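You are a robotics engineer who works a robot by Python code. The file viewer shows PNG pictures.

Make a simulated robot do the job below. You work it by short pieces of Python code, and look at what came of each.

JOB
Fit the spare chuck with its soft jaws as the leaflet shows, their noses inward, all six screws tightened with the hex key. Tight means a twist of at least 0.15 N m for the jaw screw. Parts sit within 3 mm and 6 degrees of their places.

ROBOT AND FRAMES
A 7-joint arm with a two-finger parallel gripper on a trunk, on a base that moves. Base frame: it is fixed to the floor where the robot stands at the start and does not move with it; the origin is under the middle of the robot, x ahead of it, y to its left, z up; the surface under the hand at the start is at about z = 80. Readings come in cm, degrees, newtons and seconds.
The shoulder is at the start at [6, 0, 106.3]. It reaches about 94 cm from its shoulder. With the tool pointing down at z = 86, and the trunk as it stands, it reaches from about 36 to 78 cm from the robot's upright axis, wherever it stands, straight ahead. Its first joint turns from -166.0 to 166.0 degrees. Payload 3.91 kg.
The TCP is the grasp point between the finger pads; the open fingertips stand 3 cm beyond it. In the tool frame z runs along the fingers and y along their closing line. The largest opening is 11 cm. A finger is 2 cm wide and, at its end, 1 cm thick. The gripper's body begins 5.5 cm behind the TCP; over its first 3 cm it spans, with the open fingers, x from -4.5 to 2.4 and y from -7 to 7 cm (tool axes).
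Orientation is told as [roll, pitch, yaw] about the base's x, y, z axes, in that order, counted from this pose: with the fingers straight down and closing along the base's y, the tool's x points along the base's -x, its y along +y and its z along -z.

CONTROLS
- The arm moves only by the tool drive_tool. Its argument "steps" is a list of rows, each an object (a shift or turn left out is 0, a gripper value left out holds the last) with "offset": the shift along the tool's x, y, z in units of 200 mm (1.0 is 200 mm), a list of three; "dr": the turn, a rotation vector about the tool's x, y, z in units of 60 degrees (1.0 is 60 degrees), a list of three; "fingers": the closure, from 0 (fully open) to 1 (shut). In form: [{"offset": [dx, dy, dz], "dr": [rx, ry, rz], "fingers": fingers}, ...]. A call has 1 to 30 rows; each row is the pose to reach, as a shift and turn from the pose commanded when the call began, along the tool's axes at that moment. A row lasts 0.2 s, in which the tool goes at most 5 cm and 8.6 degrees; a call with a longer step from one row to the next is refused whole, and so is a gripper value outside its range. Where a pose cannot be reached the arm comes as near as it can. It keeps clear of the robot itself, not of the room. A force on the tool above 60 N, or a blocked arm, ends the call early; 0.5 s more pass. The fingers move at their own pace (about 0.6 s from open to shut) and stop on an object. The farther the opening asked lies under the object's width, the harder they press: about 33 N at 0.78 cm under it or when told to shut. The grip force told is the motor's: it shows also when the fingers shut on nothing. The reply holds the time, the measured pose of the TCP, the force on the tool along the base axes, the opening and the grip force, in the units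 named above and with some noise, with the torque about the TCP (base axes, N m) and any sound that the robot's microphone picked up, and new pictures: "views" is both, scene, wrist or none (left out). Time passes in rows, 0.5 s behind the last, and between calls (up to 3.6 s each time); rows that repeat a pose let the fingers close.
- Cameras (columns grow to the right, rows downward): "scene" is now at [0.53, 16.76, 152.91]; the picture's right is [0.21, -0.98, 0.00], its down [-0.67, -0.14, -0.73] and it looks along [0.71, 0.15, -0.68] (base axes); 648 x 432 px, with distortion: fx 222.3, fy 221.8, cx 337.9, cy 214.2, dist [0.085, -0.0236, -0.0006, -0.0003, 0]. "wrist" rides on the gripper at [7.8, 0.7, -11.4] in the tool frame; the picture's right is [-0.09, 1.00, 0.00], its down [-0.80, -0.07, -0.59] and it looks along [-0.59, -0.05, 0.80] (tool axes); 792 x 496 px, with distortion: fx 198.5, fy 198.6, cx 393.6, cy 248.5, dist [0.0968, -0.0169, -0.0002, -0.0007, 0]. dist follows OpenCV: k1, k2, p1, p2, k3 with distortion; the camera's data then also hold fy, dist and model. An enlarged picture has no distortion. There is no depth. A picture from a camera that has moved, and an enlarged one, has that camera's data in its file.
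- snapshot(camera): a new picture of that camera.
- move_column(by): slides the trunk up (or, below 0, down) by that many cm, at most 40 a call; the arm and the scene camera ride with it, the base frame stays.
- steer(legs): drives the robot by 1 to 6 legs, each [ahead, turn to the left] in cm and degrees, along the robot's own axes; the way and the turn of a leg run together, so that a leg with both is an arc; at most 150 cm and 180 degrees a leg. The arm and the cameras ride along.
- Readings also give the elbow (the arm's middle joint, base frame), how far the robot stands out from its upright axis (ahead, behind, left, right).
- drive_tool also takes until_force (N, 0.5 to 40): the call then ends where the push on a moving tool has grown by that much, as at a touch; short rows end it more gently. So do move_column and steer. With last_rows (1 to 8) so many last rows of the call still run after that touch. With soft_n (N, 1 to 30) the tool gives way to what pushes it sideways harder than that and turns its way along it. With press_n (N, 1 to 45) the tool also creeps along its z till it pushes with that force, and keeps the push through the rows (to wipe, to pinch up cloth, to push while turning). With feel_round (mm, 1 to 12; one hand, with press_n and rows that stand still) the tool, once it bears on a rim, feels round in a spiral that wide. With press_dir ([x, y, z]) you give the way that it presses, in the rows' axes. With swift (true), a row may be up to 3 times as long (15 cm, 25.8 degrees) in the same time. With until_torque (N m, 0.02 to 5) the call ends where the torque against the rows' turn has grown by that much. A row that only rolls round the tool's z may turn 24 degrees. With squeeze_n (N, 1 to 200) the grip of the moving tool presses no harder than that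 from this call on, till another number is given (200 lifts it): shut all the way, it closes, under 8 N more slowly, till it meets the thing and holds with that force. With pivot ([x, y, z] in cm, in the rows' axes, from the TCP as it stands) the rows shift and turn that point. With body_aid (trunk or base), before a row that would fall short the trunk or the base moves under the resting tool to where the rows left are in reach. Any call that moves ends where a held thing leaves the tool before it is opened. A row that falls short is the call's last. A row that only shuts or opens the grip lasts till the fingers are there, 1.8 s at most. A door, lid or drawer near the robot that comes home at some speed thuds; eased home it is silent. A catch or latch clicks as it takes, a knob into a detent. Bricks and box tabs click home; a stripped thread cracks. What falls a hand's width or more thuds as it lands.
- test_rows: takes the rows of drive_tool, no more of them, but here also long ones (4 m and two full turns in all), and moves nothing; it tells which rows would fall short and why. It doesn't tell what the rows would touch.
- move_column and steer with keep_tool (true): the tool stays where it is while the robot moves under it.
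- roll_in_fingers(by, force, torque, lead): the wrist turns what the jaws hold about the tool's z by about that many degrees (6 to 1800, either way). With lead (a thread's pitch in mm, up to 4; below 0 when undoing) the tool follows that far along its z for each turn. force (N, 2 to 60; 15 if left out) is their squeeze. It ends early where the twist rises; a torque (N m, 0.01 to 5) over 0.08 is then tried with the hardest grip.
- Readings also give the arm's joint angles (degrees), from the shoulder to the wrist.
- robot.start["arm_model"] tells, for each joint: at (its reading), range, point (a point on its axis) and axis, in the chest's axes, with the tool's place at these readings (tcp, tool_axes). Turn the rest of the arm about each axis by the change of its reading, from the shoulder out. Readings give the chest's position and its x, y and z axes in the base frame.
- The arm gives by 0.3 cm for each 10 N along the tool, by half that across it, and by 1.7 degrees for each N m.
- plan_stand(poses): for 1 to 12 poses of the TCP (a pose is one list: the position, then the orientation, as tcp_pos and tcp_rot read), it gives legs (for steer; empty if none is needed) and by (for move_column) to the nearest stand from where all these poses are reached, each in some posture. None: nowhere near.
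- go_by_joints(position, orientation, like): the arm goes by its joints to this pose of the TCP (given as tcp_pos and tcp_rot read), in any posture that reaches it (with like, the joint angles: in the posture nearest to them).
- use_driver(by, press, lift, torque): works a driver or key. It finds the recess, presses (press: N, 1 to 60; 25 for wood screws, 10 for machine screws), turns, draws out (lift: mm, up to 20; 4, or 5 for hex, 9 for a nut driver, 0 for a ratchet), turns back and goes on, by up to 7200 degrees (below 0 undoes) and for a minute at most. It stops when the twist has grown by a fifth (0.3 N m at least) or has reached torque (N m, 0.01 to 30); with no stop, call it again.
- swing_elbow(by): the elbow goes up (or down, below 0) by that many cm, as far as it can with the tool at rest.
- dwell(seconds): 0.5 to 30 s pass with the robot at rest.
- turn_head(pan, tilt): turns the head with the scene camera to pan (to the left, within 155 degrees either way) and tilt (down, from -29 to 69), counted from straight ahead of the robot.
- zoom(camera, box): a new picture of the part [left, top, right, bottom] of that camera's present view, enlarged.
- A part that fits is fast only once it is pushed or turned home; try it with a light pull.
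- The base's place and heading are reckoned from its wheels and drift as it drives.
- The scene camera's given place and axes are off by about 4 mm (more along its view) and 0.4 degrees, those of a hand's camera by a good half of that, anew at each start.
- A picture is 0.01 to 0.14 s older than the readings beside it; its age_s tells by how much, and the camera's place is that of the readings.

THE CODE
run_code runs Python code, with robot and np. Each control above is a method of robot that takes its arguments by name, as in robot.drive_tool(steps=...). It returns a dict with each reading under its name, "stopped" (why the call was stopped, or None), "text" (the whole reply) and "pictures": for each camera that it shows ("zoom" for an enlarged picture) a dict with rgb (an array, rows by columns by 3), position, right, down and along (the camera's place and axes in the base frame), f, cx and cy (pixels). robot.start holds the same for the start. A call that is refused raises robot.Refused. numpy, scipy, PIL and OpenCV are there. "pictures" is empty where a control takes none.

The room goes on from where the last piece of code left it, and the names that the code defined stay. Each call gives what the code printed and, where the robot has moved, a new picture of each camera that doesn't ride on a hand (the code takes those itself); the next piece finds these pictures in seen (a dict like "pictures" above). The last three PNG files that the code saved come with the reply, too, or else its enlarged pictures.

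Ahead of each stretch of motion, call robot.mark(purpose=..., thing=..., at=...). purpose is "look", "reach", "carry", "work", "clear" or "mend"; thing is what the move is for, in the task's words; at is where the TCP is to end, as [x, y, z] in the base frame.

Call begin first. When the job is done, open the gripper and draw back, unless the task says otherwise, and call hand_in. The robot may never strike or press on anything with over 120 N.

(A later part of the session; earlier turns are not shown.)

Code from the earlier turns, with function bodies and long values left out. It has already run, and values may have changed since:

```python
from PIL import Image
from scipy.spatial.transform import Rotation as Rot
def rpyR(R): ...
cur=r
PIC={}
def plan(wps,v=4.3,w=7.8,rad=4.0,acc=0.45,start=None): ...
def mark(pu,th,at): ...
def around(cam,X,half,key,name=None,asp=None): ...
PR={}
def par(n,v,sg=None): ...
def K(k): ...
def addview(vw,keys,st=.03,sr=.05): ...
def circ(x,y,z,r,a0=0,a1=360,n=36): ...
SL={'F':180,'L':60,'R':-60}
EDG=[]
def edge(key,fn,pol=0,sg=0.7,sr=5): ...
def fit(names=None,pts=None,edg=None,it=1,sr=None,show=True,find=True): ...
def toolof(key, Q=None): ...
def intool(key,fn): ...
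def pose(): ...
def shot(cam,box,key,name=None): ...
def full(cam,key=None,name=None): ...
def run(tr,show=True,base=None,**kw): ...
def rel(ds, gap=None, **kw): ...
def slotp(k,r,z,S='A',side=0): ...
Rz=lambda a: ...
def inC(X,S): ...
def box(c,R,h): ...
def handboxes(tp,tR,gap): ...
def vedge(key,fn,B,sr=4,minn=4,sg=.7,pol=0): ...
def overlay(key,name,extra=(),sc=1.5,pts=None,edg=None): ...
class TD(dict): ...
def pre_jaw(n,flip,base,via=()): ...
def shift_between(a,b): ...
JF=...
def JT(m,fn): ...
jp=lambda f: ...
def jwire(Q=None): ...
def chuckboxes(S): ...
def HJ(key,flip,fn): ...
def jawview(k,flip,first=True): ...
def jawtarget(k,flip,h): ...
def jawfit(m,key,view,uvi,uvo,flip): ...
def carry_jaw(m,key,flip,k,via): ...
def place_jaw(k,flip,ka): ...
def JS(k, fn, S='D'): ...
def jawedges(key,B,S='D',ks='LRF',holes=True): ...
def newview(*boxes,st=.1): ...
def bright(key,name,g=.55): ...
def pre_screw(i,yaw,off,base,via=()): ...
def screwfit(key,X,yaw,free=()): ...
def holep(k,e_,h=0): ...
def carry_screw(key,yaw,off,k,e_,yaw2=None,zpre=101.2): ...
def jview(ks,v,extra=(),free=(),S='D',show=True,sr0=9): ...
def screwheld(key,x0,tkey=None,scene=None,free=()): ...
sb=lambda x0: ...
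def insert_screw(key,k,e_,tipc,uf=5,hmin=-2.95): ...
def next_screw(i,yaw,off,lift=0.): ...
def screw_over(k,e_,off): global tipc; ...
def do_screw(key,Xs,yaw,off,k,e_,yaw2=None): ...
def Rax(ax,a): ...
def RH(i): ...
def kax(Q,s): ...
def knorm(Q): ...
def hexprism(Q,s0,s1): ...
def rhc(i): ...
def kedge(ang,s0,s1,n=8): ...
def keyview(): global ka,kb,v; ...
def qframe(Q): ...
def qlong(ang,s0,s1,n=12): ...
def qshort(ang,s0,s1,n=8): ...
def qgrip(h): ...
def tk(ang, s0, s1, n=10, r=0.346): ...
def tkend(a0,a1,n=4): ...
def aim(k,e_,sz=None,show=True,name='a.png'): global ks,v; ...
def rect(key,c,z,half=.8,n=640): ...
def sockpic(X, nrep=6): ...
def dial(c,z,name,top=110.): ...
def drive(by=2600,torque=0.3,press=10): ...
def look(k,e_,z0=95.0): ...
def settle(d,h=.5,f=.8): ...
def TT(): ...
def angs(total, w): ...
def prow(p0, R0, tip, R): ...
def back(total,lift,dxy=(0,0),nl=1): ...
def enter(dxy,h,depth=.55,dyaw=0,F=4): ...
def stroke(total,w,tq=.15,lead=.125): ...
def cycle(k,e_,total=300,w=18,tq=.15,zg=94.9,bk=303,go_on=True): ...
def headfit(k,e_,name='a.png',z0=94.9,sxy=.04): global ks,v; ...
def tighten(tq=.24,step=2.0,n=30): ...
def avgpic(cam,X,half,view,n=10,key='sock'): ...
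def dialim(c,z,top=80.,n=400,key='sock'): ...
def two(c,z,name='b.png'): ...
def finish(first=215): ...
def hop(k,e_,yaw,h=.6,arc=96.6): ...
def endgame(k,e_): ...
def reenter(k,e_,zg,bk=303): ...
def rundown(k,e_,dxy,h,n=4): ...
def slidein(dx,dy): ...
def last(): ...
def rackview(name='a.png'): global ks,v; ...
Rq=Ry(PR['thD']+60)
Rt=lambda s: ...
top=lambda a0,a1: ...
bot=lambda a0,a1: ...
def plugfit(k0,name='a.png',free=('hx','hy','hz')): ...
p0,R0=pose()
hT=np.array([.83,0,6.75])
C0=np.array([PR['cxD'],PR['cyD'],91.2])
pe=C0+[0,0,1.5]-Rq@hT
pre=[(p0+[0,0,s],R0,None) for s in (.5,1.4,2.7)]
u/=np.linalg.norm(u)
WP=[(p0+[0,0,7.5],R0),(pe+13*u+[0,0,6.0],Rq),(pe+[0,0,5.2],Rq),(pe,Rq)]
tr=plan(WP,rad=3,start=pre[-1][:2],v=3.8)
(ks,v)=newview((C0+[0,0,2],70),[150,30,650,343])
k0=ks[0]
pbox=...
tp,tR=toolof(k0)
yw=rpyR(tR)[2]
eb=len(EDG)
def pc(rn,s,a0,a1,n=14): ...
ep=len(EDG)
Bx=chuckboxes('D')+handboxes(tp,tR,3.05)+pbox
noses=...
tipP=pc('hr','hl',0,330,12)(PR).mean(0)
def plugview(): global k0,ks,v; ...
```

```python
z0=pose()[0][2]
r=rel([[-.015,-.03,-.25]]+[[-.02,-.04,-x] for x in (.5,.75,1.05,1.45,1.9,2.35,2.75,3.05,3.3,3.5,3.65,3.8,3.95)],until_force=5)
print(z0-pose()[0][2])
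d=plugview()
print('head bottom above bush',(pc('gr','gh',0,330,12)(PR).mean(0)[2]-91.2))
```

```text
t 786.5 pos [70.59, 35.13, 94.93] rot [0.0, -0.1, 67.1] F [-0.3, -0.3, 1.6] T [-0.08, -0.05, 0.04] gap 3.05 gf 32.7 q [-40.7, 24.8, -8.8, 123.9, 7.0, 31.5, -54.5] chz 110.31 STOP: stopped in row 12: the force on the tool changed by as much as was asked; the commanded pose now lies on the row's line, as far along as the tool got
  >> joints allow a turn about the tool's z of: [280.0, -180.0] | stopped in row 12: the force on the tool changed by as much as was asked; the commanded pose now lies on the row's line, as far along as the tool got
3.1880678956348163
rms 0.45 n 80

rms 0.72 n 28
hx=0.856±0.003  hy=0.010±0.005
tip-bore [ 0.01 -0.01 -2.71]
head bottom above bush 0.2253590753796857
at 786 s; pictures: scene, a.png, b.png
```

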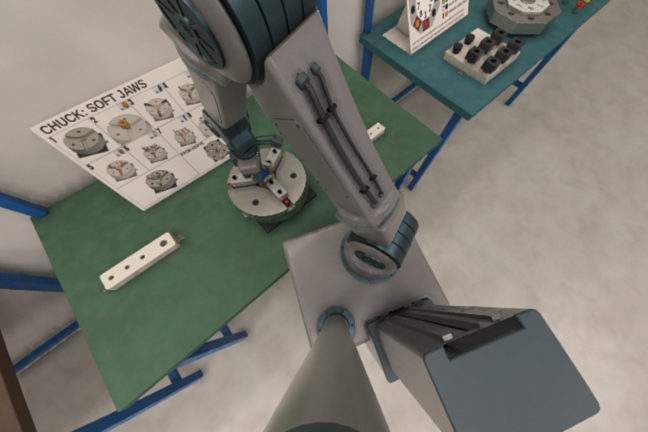

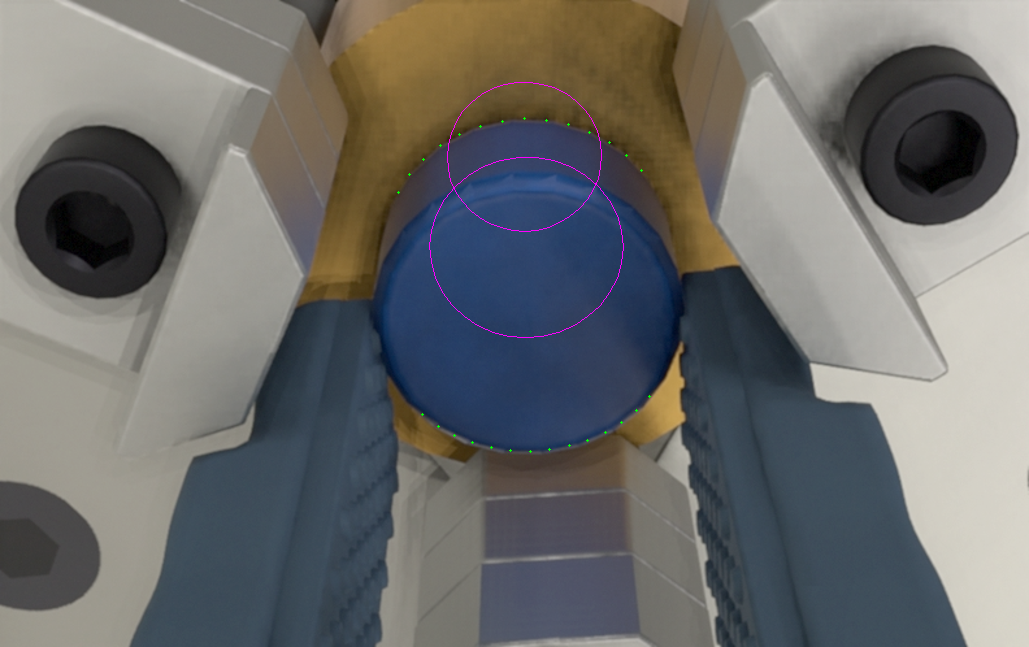

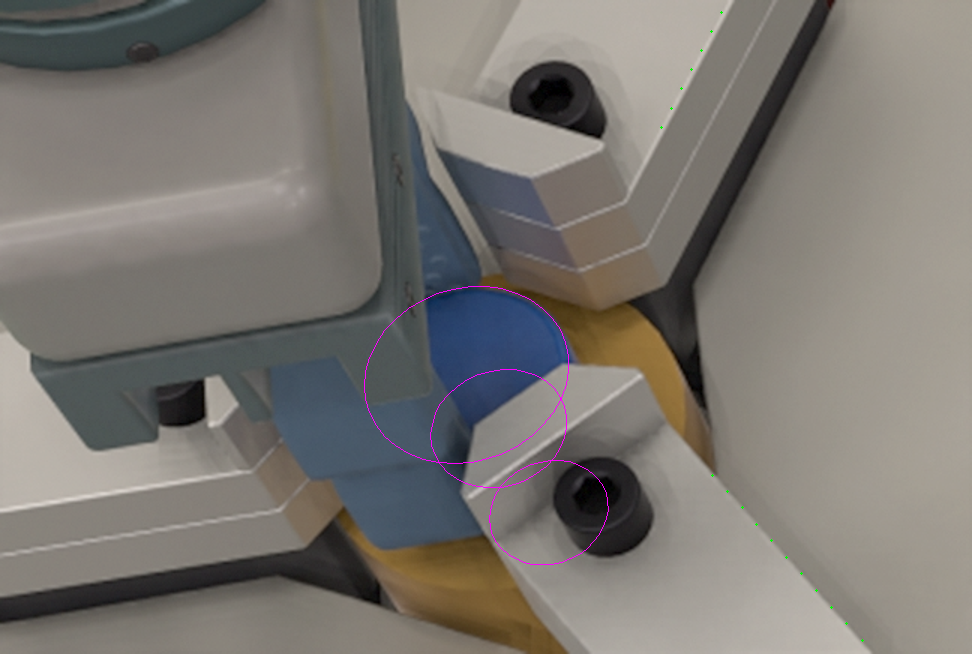

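```python
mark('work','blue plug',pose()[0]+[0,0,-.15])
zb=cur['tcp_pos'][2]
r=rel([[0,0,-x] for x in (.1,.2,.3,.4,.5,.6)],until_force=11)
print(zb-cur['tcp_pos'][2])
d=plugview()
print('head bottom above bush',(pc('gr','gh',0,330,12)(PR).mean(0)[2]-91.2))
```

```text
t 788.5 pos [70.6, 35.13, 94.93] rot [-0.2, -0.1, 67.1] F [-0.1, 0.4, 2.0] T [-0.04, -0.05, 0.03] gap 3.05 gf 33.2 q [-40.6, 24.8, -8.7, 123.9, 7.0, 31.5, -54.5] chz 110.3 STOP: stopped in row 6: the force on the tool changed by as much as was asked; the commanded pose now lies on the row's line, as far along as the tool got
  >> joints allow a turn about the tool's z of: [280.0, -180.0] | stopped in row 6: the force on the tool changed by as much as was asked; the commanded pose now lies on the row's line, as far along as the tool got
0.0
rms 0.44 n 80

rms 0.72 n 28
hx=0.857±0.003  hy=0.011±0.005
tip-bore [ 0.03 -0.02 -2.72]
head bottom above bush 0.2225367984654838
at 788 s; pictures: scene, a.png, b.png
```

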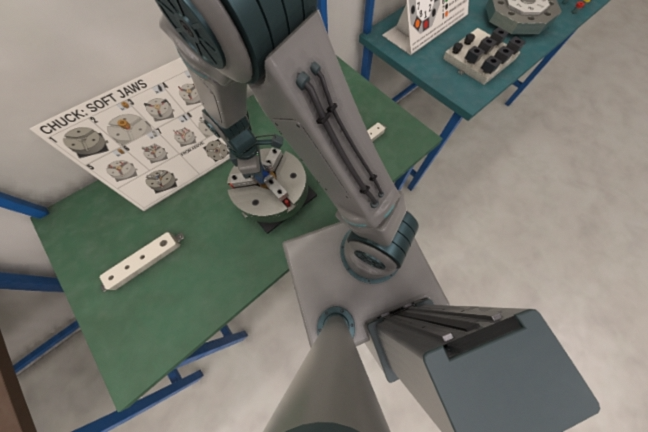

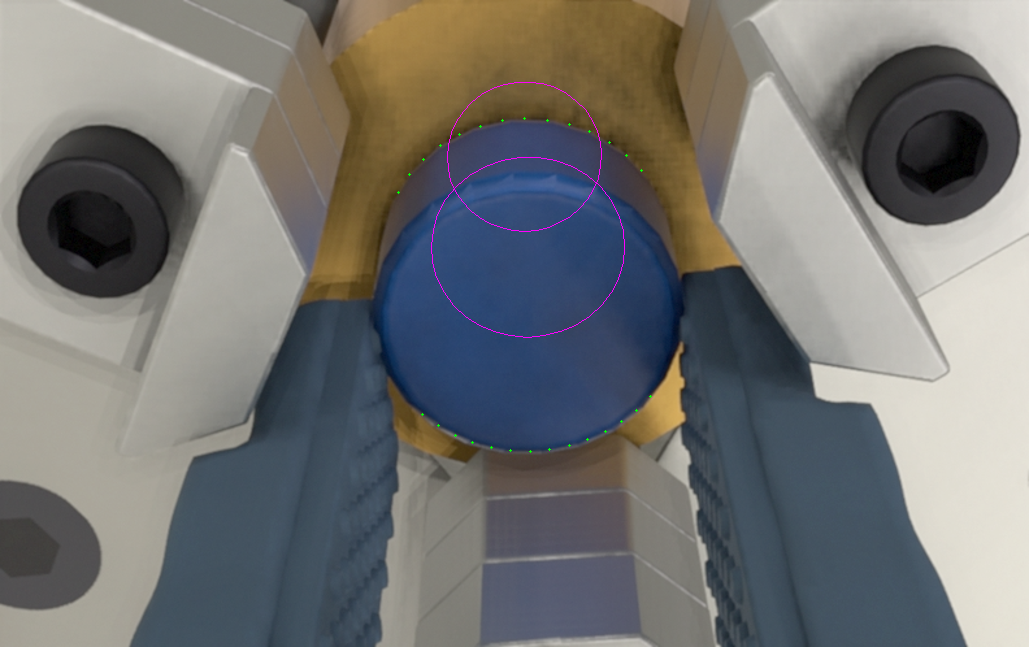

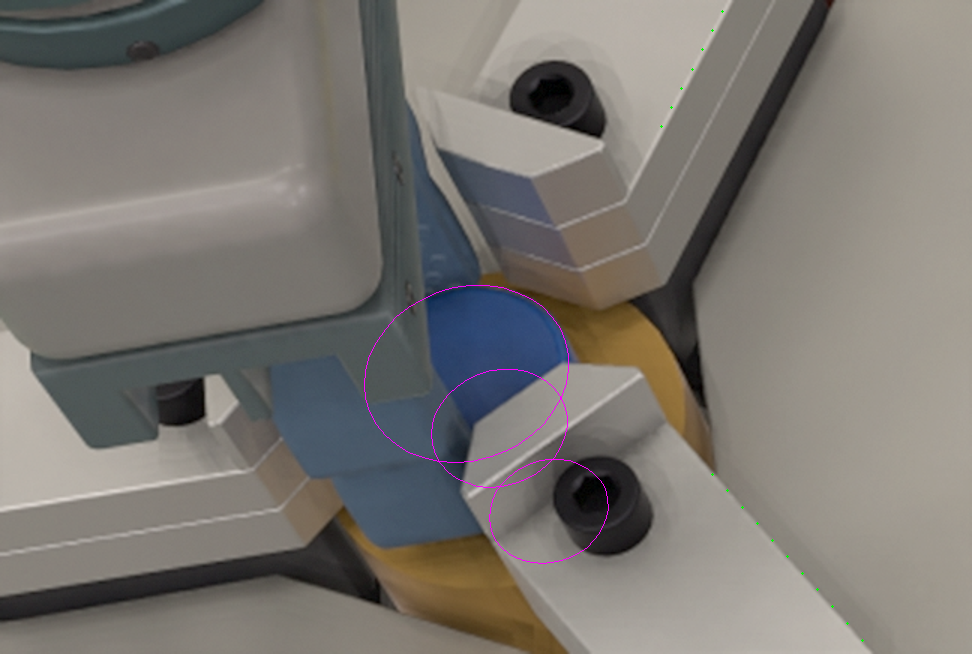

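```python
p0,R0=pose()
mark('clear','blue plug',p0+[0,0,14])
run([(p0,R0,3.55)],base=(p0,R0))
(ks,v)=newview((C0+[0,0,1.5],70),[150,30,650,343]);k0=ks[0]
ep=len(EDG);hz0=PR['hz'];par('hz',hz0,.3)
edge(k0,pc('gr',None,100,260,24),sr=3);edge(k0,pc('gr','gh',-55,55),sr=3)
fit(['hx','hy','hz'],pts=[],edg=EDG[ep:],it=3,sr=6);print(hz0)
overlay(k0,'a.png',[],sc=1.3)
```

```text
t 789.0 pos [70.62, 35.25, 94.94] rot [-0.2, -0.1, 67.1] F [0.5, 0.5, 1.0] T [0.0, -0.02, 0.01] gap 3.56 gf 0.2 q [-40.6, 24.7, -8.8, 124.1, 6.9, 31.4, -54.5] chz 110.31 STOP: None
  >> mean force: [0.15, 0.26, 0.5] | joints allow a turn about the tool's z of: [280.0, -180.0]
rms 0.73 n 38
hx=0.816±0.010  hy=-0.012±0.004  hz=2.334±0.022
2.217128541462721
at 789 s; pictures: scene, a.png
```

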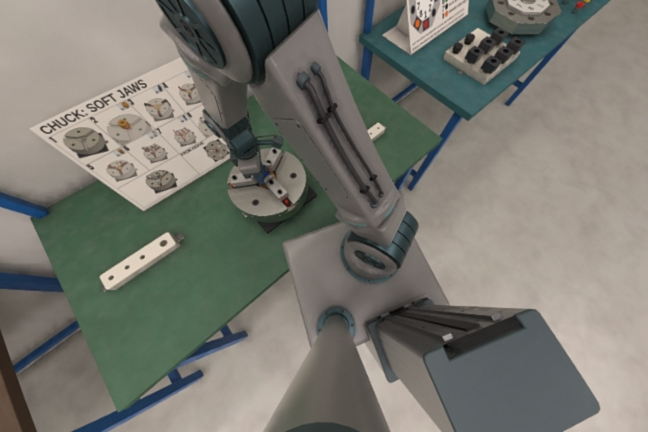

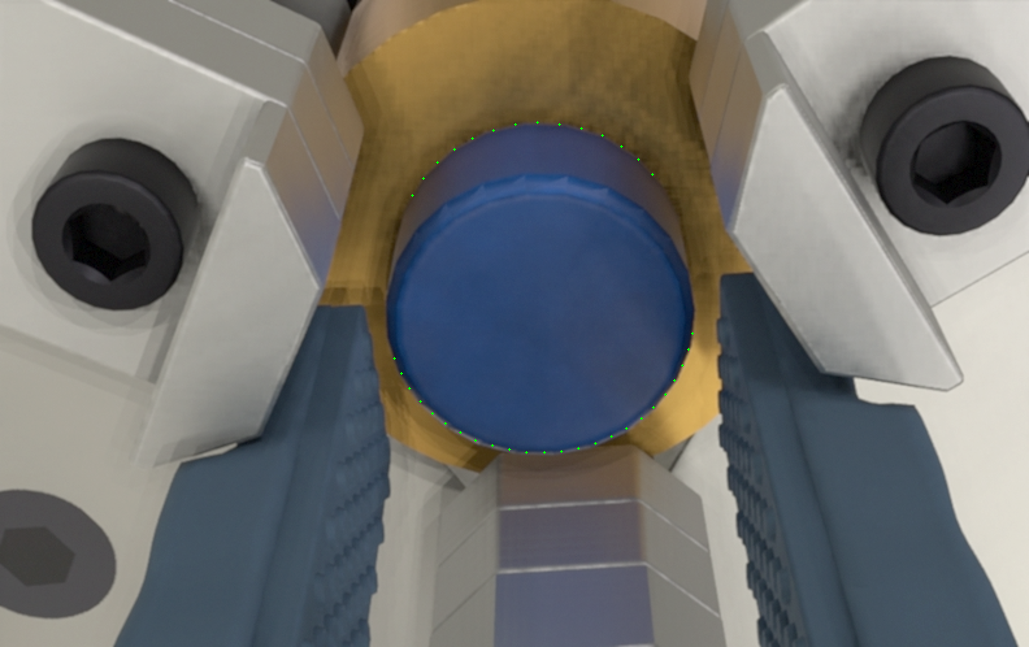

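```python
p0,R0=pose();sx=-.08*R0[:,0]
pre=[(p0+sx+[0,0,s],R0,3.55) for s in (.5,1.5,3.0,4.8)]
tr=plan([(p0+sx+[0,0,16],R0,10.9)],start=pre[-1][:2],acc=.7)
run(pre+tr,base=(p0,R0))
(ks,v)=newview((C0+[0,0,1.5],45),(C0,125),[0,0,792,496]);bright(ks[0],'a.png',.75);bright(ks[1],'b.png',.75)
p=avgpic('scene',C0+[0,0,1],48,None,key='fin',n=6);p.pop('view');Image.fromarray(np.clip(255*(p['rgb']/255.)**.8,0,255).astype(np.uint8)).resize((1100,740),Image.BICUBIC).save('c.png')
```

```text
t 791.0 pos [70.74, 35.31, 111.02] rot [0.1, -0.3, 67.0] F [0.0, -0.3, -0.7] T [0.04, 0.01, 0.03] gap 10.87 gf 0.0 q [-41.3, 8.9, -9.2, 114.3, 2.1, 57.0, -50.2] chz 110.31 STOP: None
  >> joints allow a turn about the tool's z of: [230.0, -120.0]
at 791 s; pictures: scene, a.png, b.png, c.png
```

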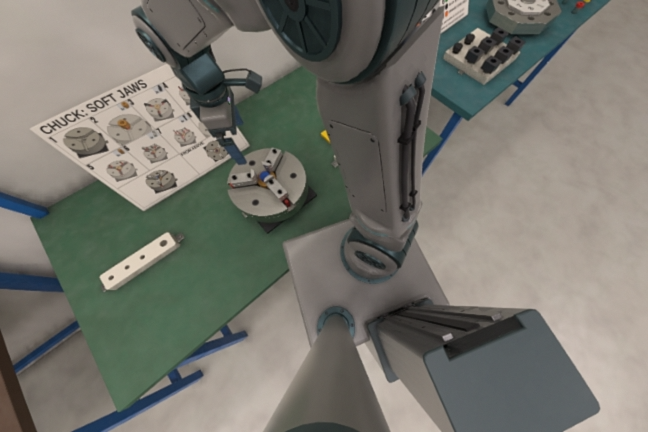

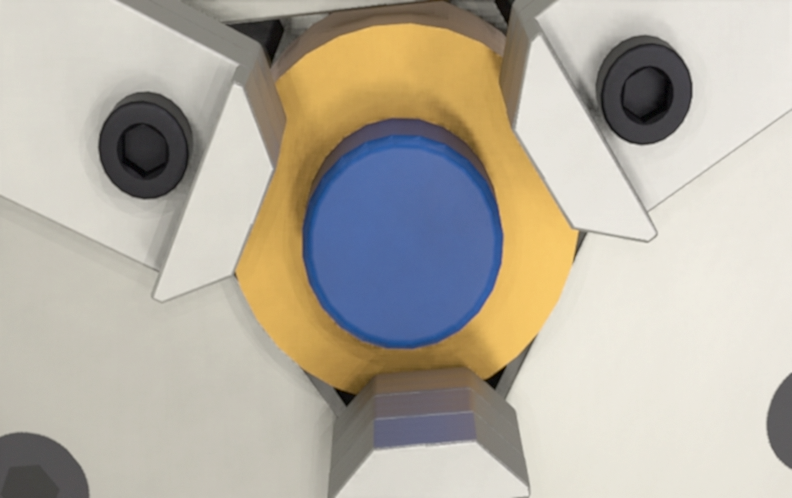

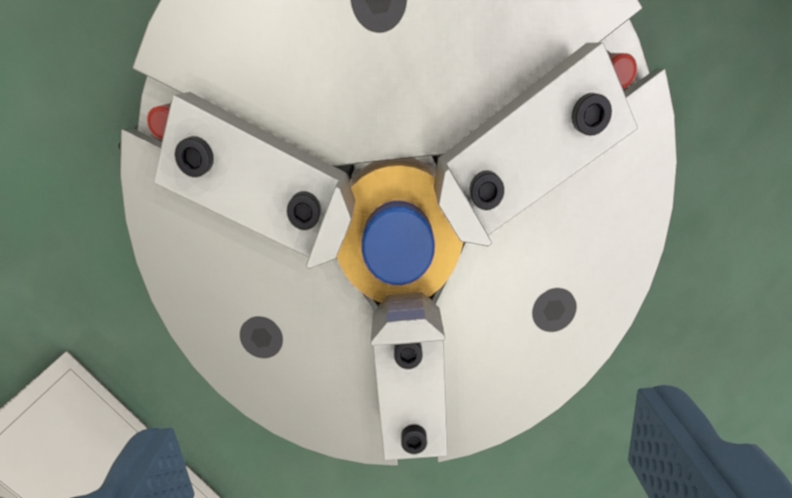

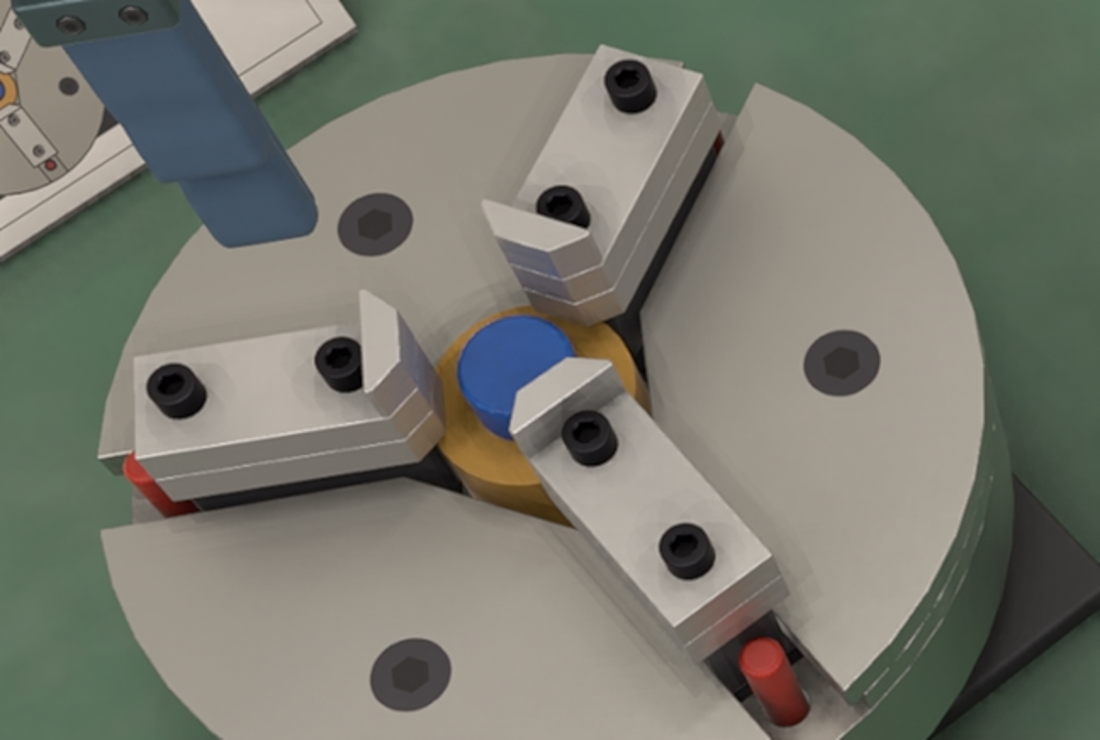

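```python
tp,tR=toolof(ks[0])
jview(ks[:2],v,free=[a+k for a in('jr','js','ja') for k in 'FLR'])
p=avgpic('scene',C0+[0,0,.5],10,None,key='fin2',n=10);p.pop('view')
par('gx',C0[0],.03);par('gy',C0[1],.03);par('gz',92.75,.3)
k0=ks[0];yw=rpyR(tR)[2];e0=len(EDG);az2=np.degrees(np.arctan2(*(K('fin2')['position']-C0)[[1,0]]))
edge(k0,top(yw-95,yw+95),sr=4);edge(k0,bot(yw+125,yw+235),sr=3);edge('fin2',top(az2+95,az2+265),sr=4)
fit(['gx','gy','gz'],pts=[],edg=EDG[e0:],it=3,sr=8)
print('plug off centre',np.array([PR['gx'],PR['gy']])-C0[:2],'head lower edge above bush',PR['gz']-PR['gh']-91.2)
overlay('fin2','a.png',[circ(C0[0],C0[1],91.2,PR['gr'])],sc=1.5)
# leaflet's top view and the key's cradle
f=full('wrist','wf');bright('wf','b.png',.8)
acc=0
for i in range(8): acc=acc+shot('scene',[200,137,236,161],'lf3')['rgb'].astype(np.float32)
Image.fromarray(np.clip(255*(acc/8/255.)**.7,0,255).astype(np.uint8)).save('c.png')
```

```text
rms 0.52 n 237
jrF=6.240±0.080  jrL=6.280±0.080  jrR=6.320±0.080  jsF=0.090±0.014  jsL=0.012±0.015  jsR=0.060±0.012  jaF=-0.413±0.295  jaL=-0.356±0.383  jaR=-0.448±0.277
rms 0.65 n 62
gx=70.377±0.005  gy=34.628±0.004  gz=92.660±0.013
plug off centre [ 0.02 -0.02] head lower edge above bush 0.04531128245693594
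at 791 s; pictures: a.png, b.png, c.png
```

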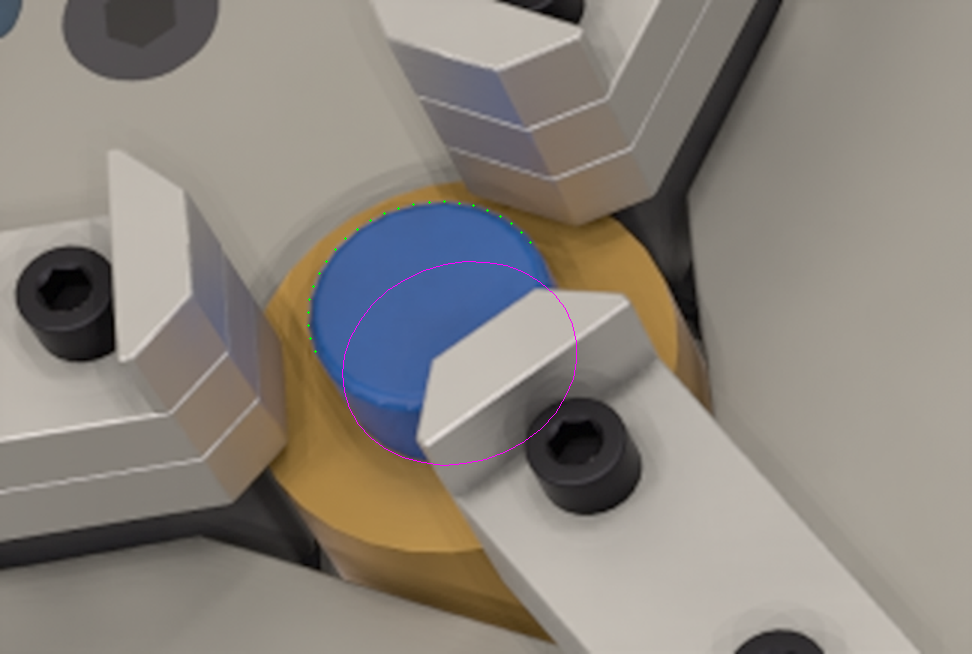

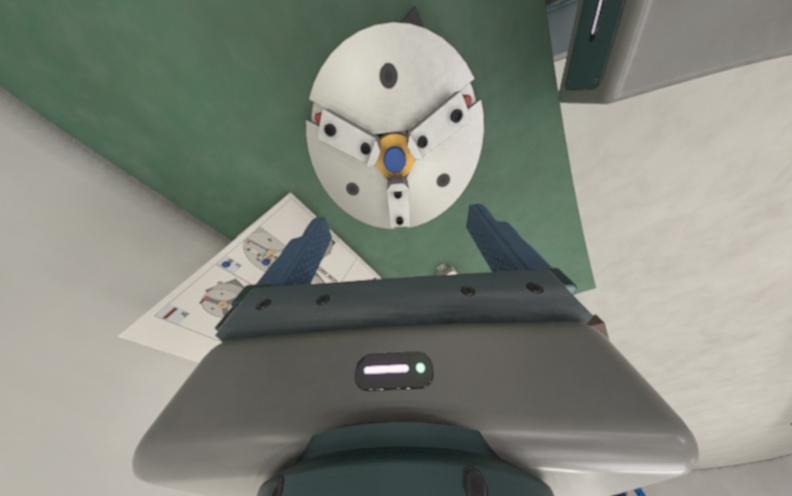

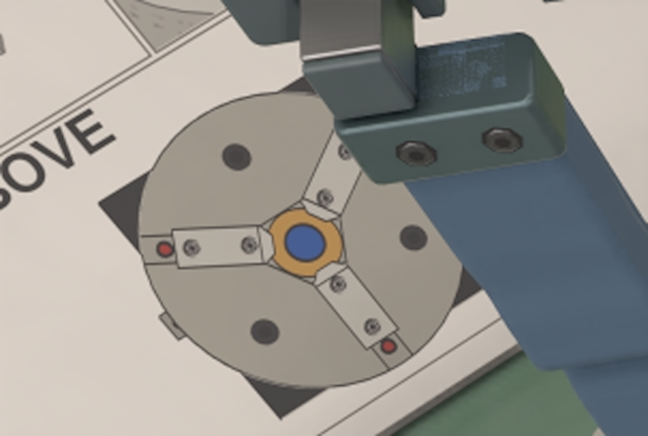

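Request:
hand_in()

```text
Handed in.
```

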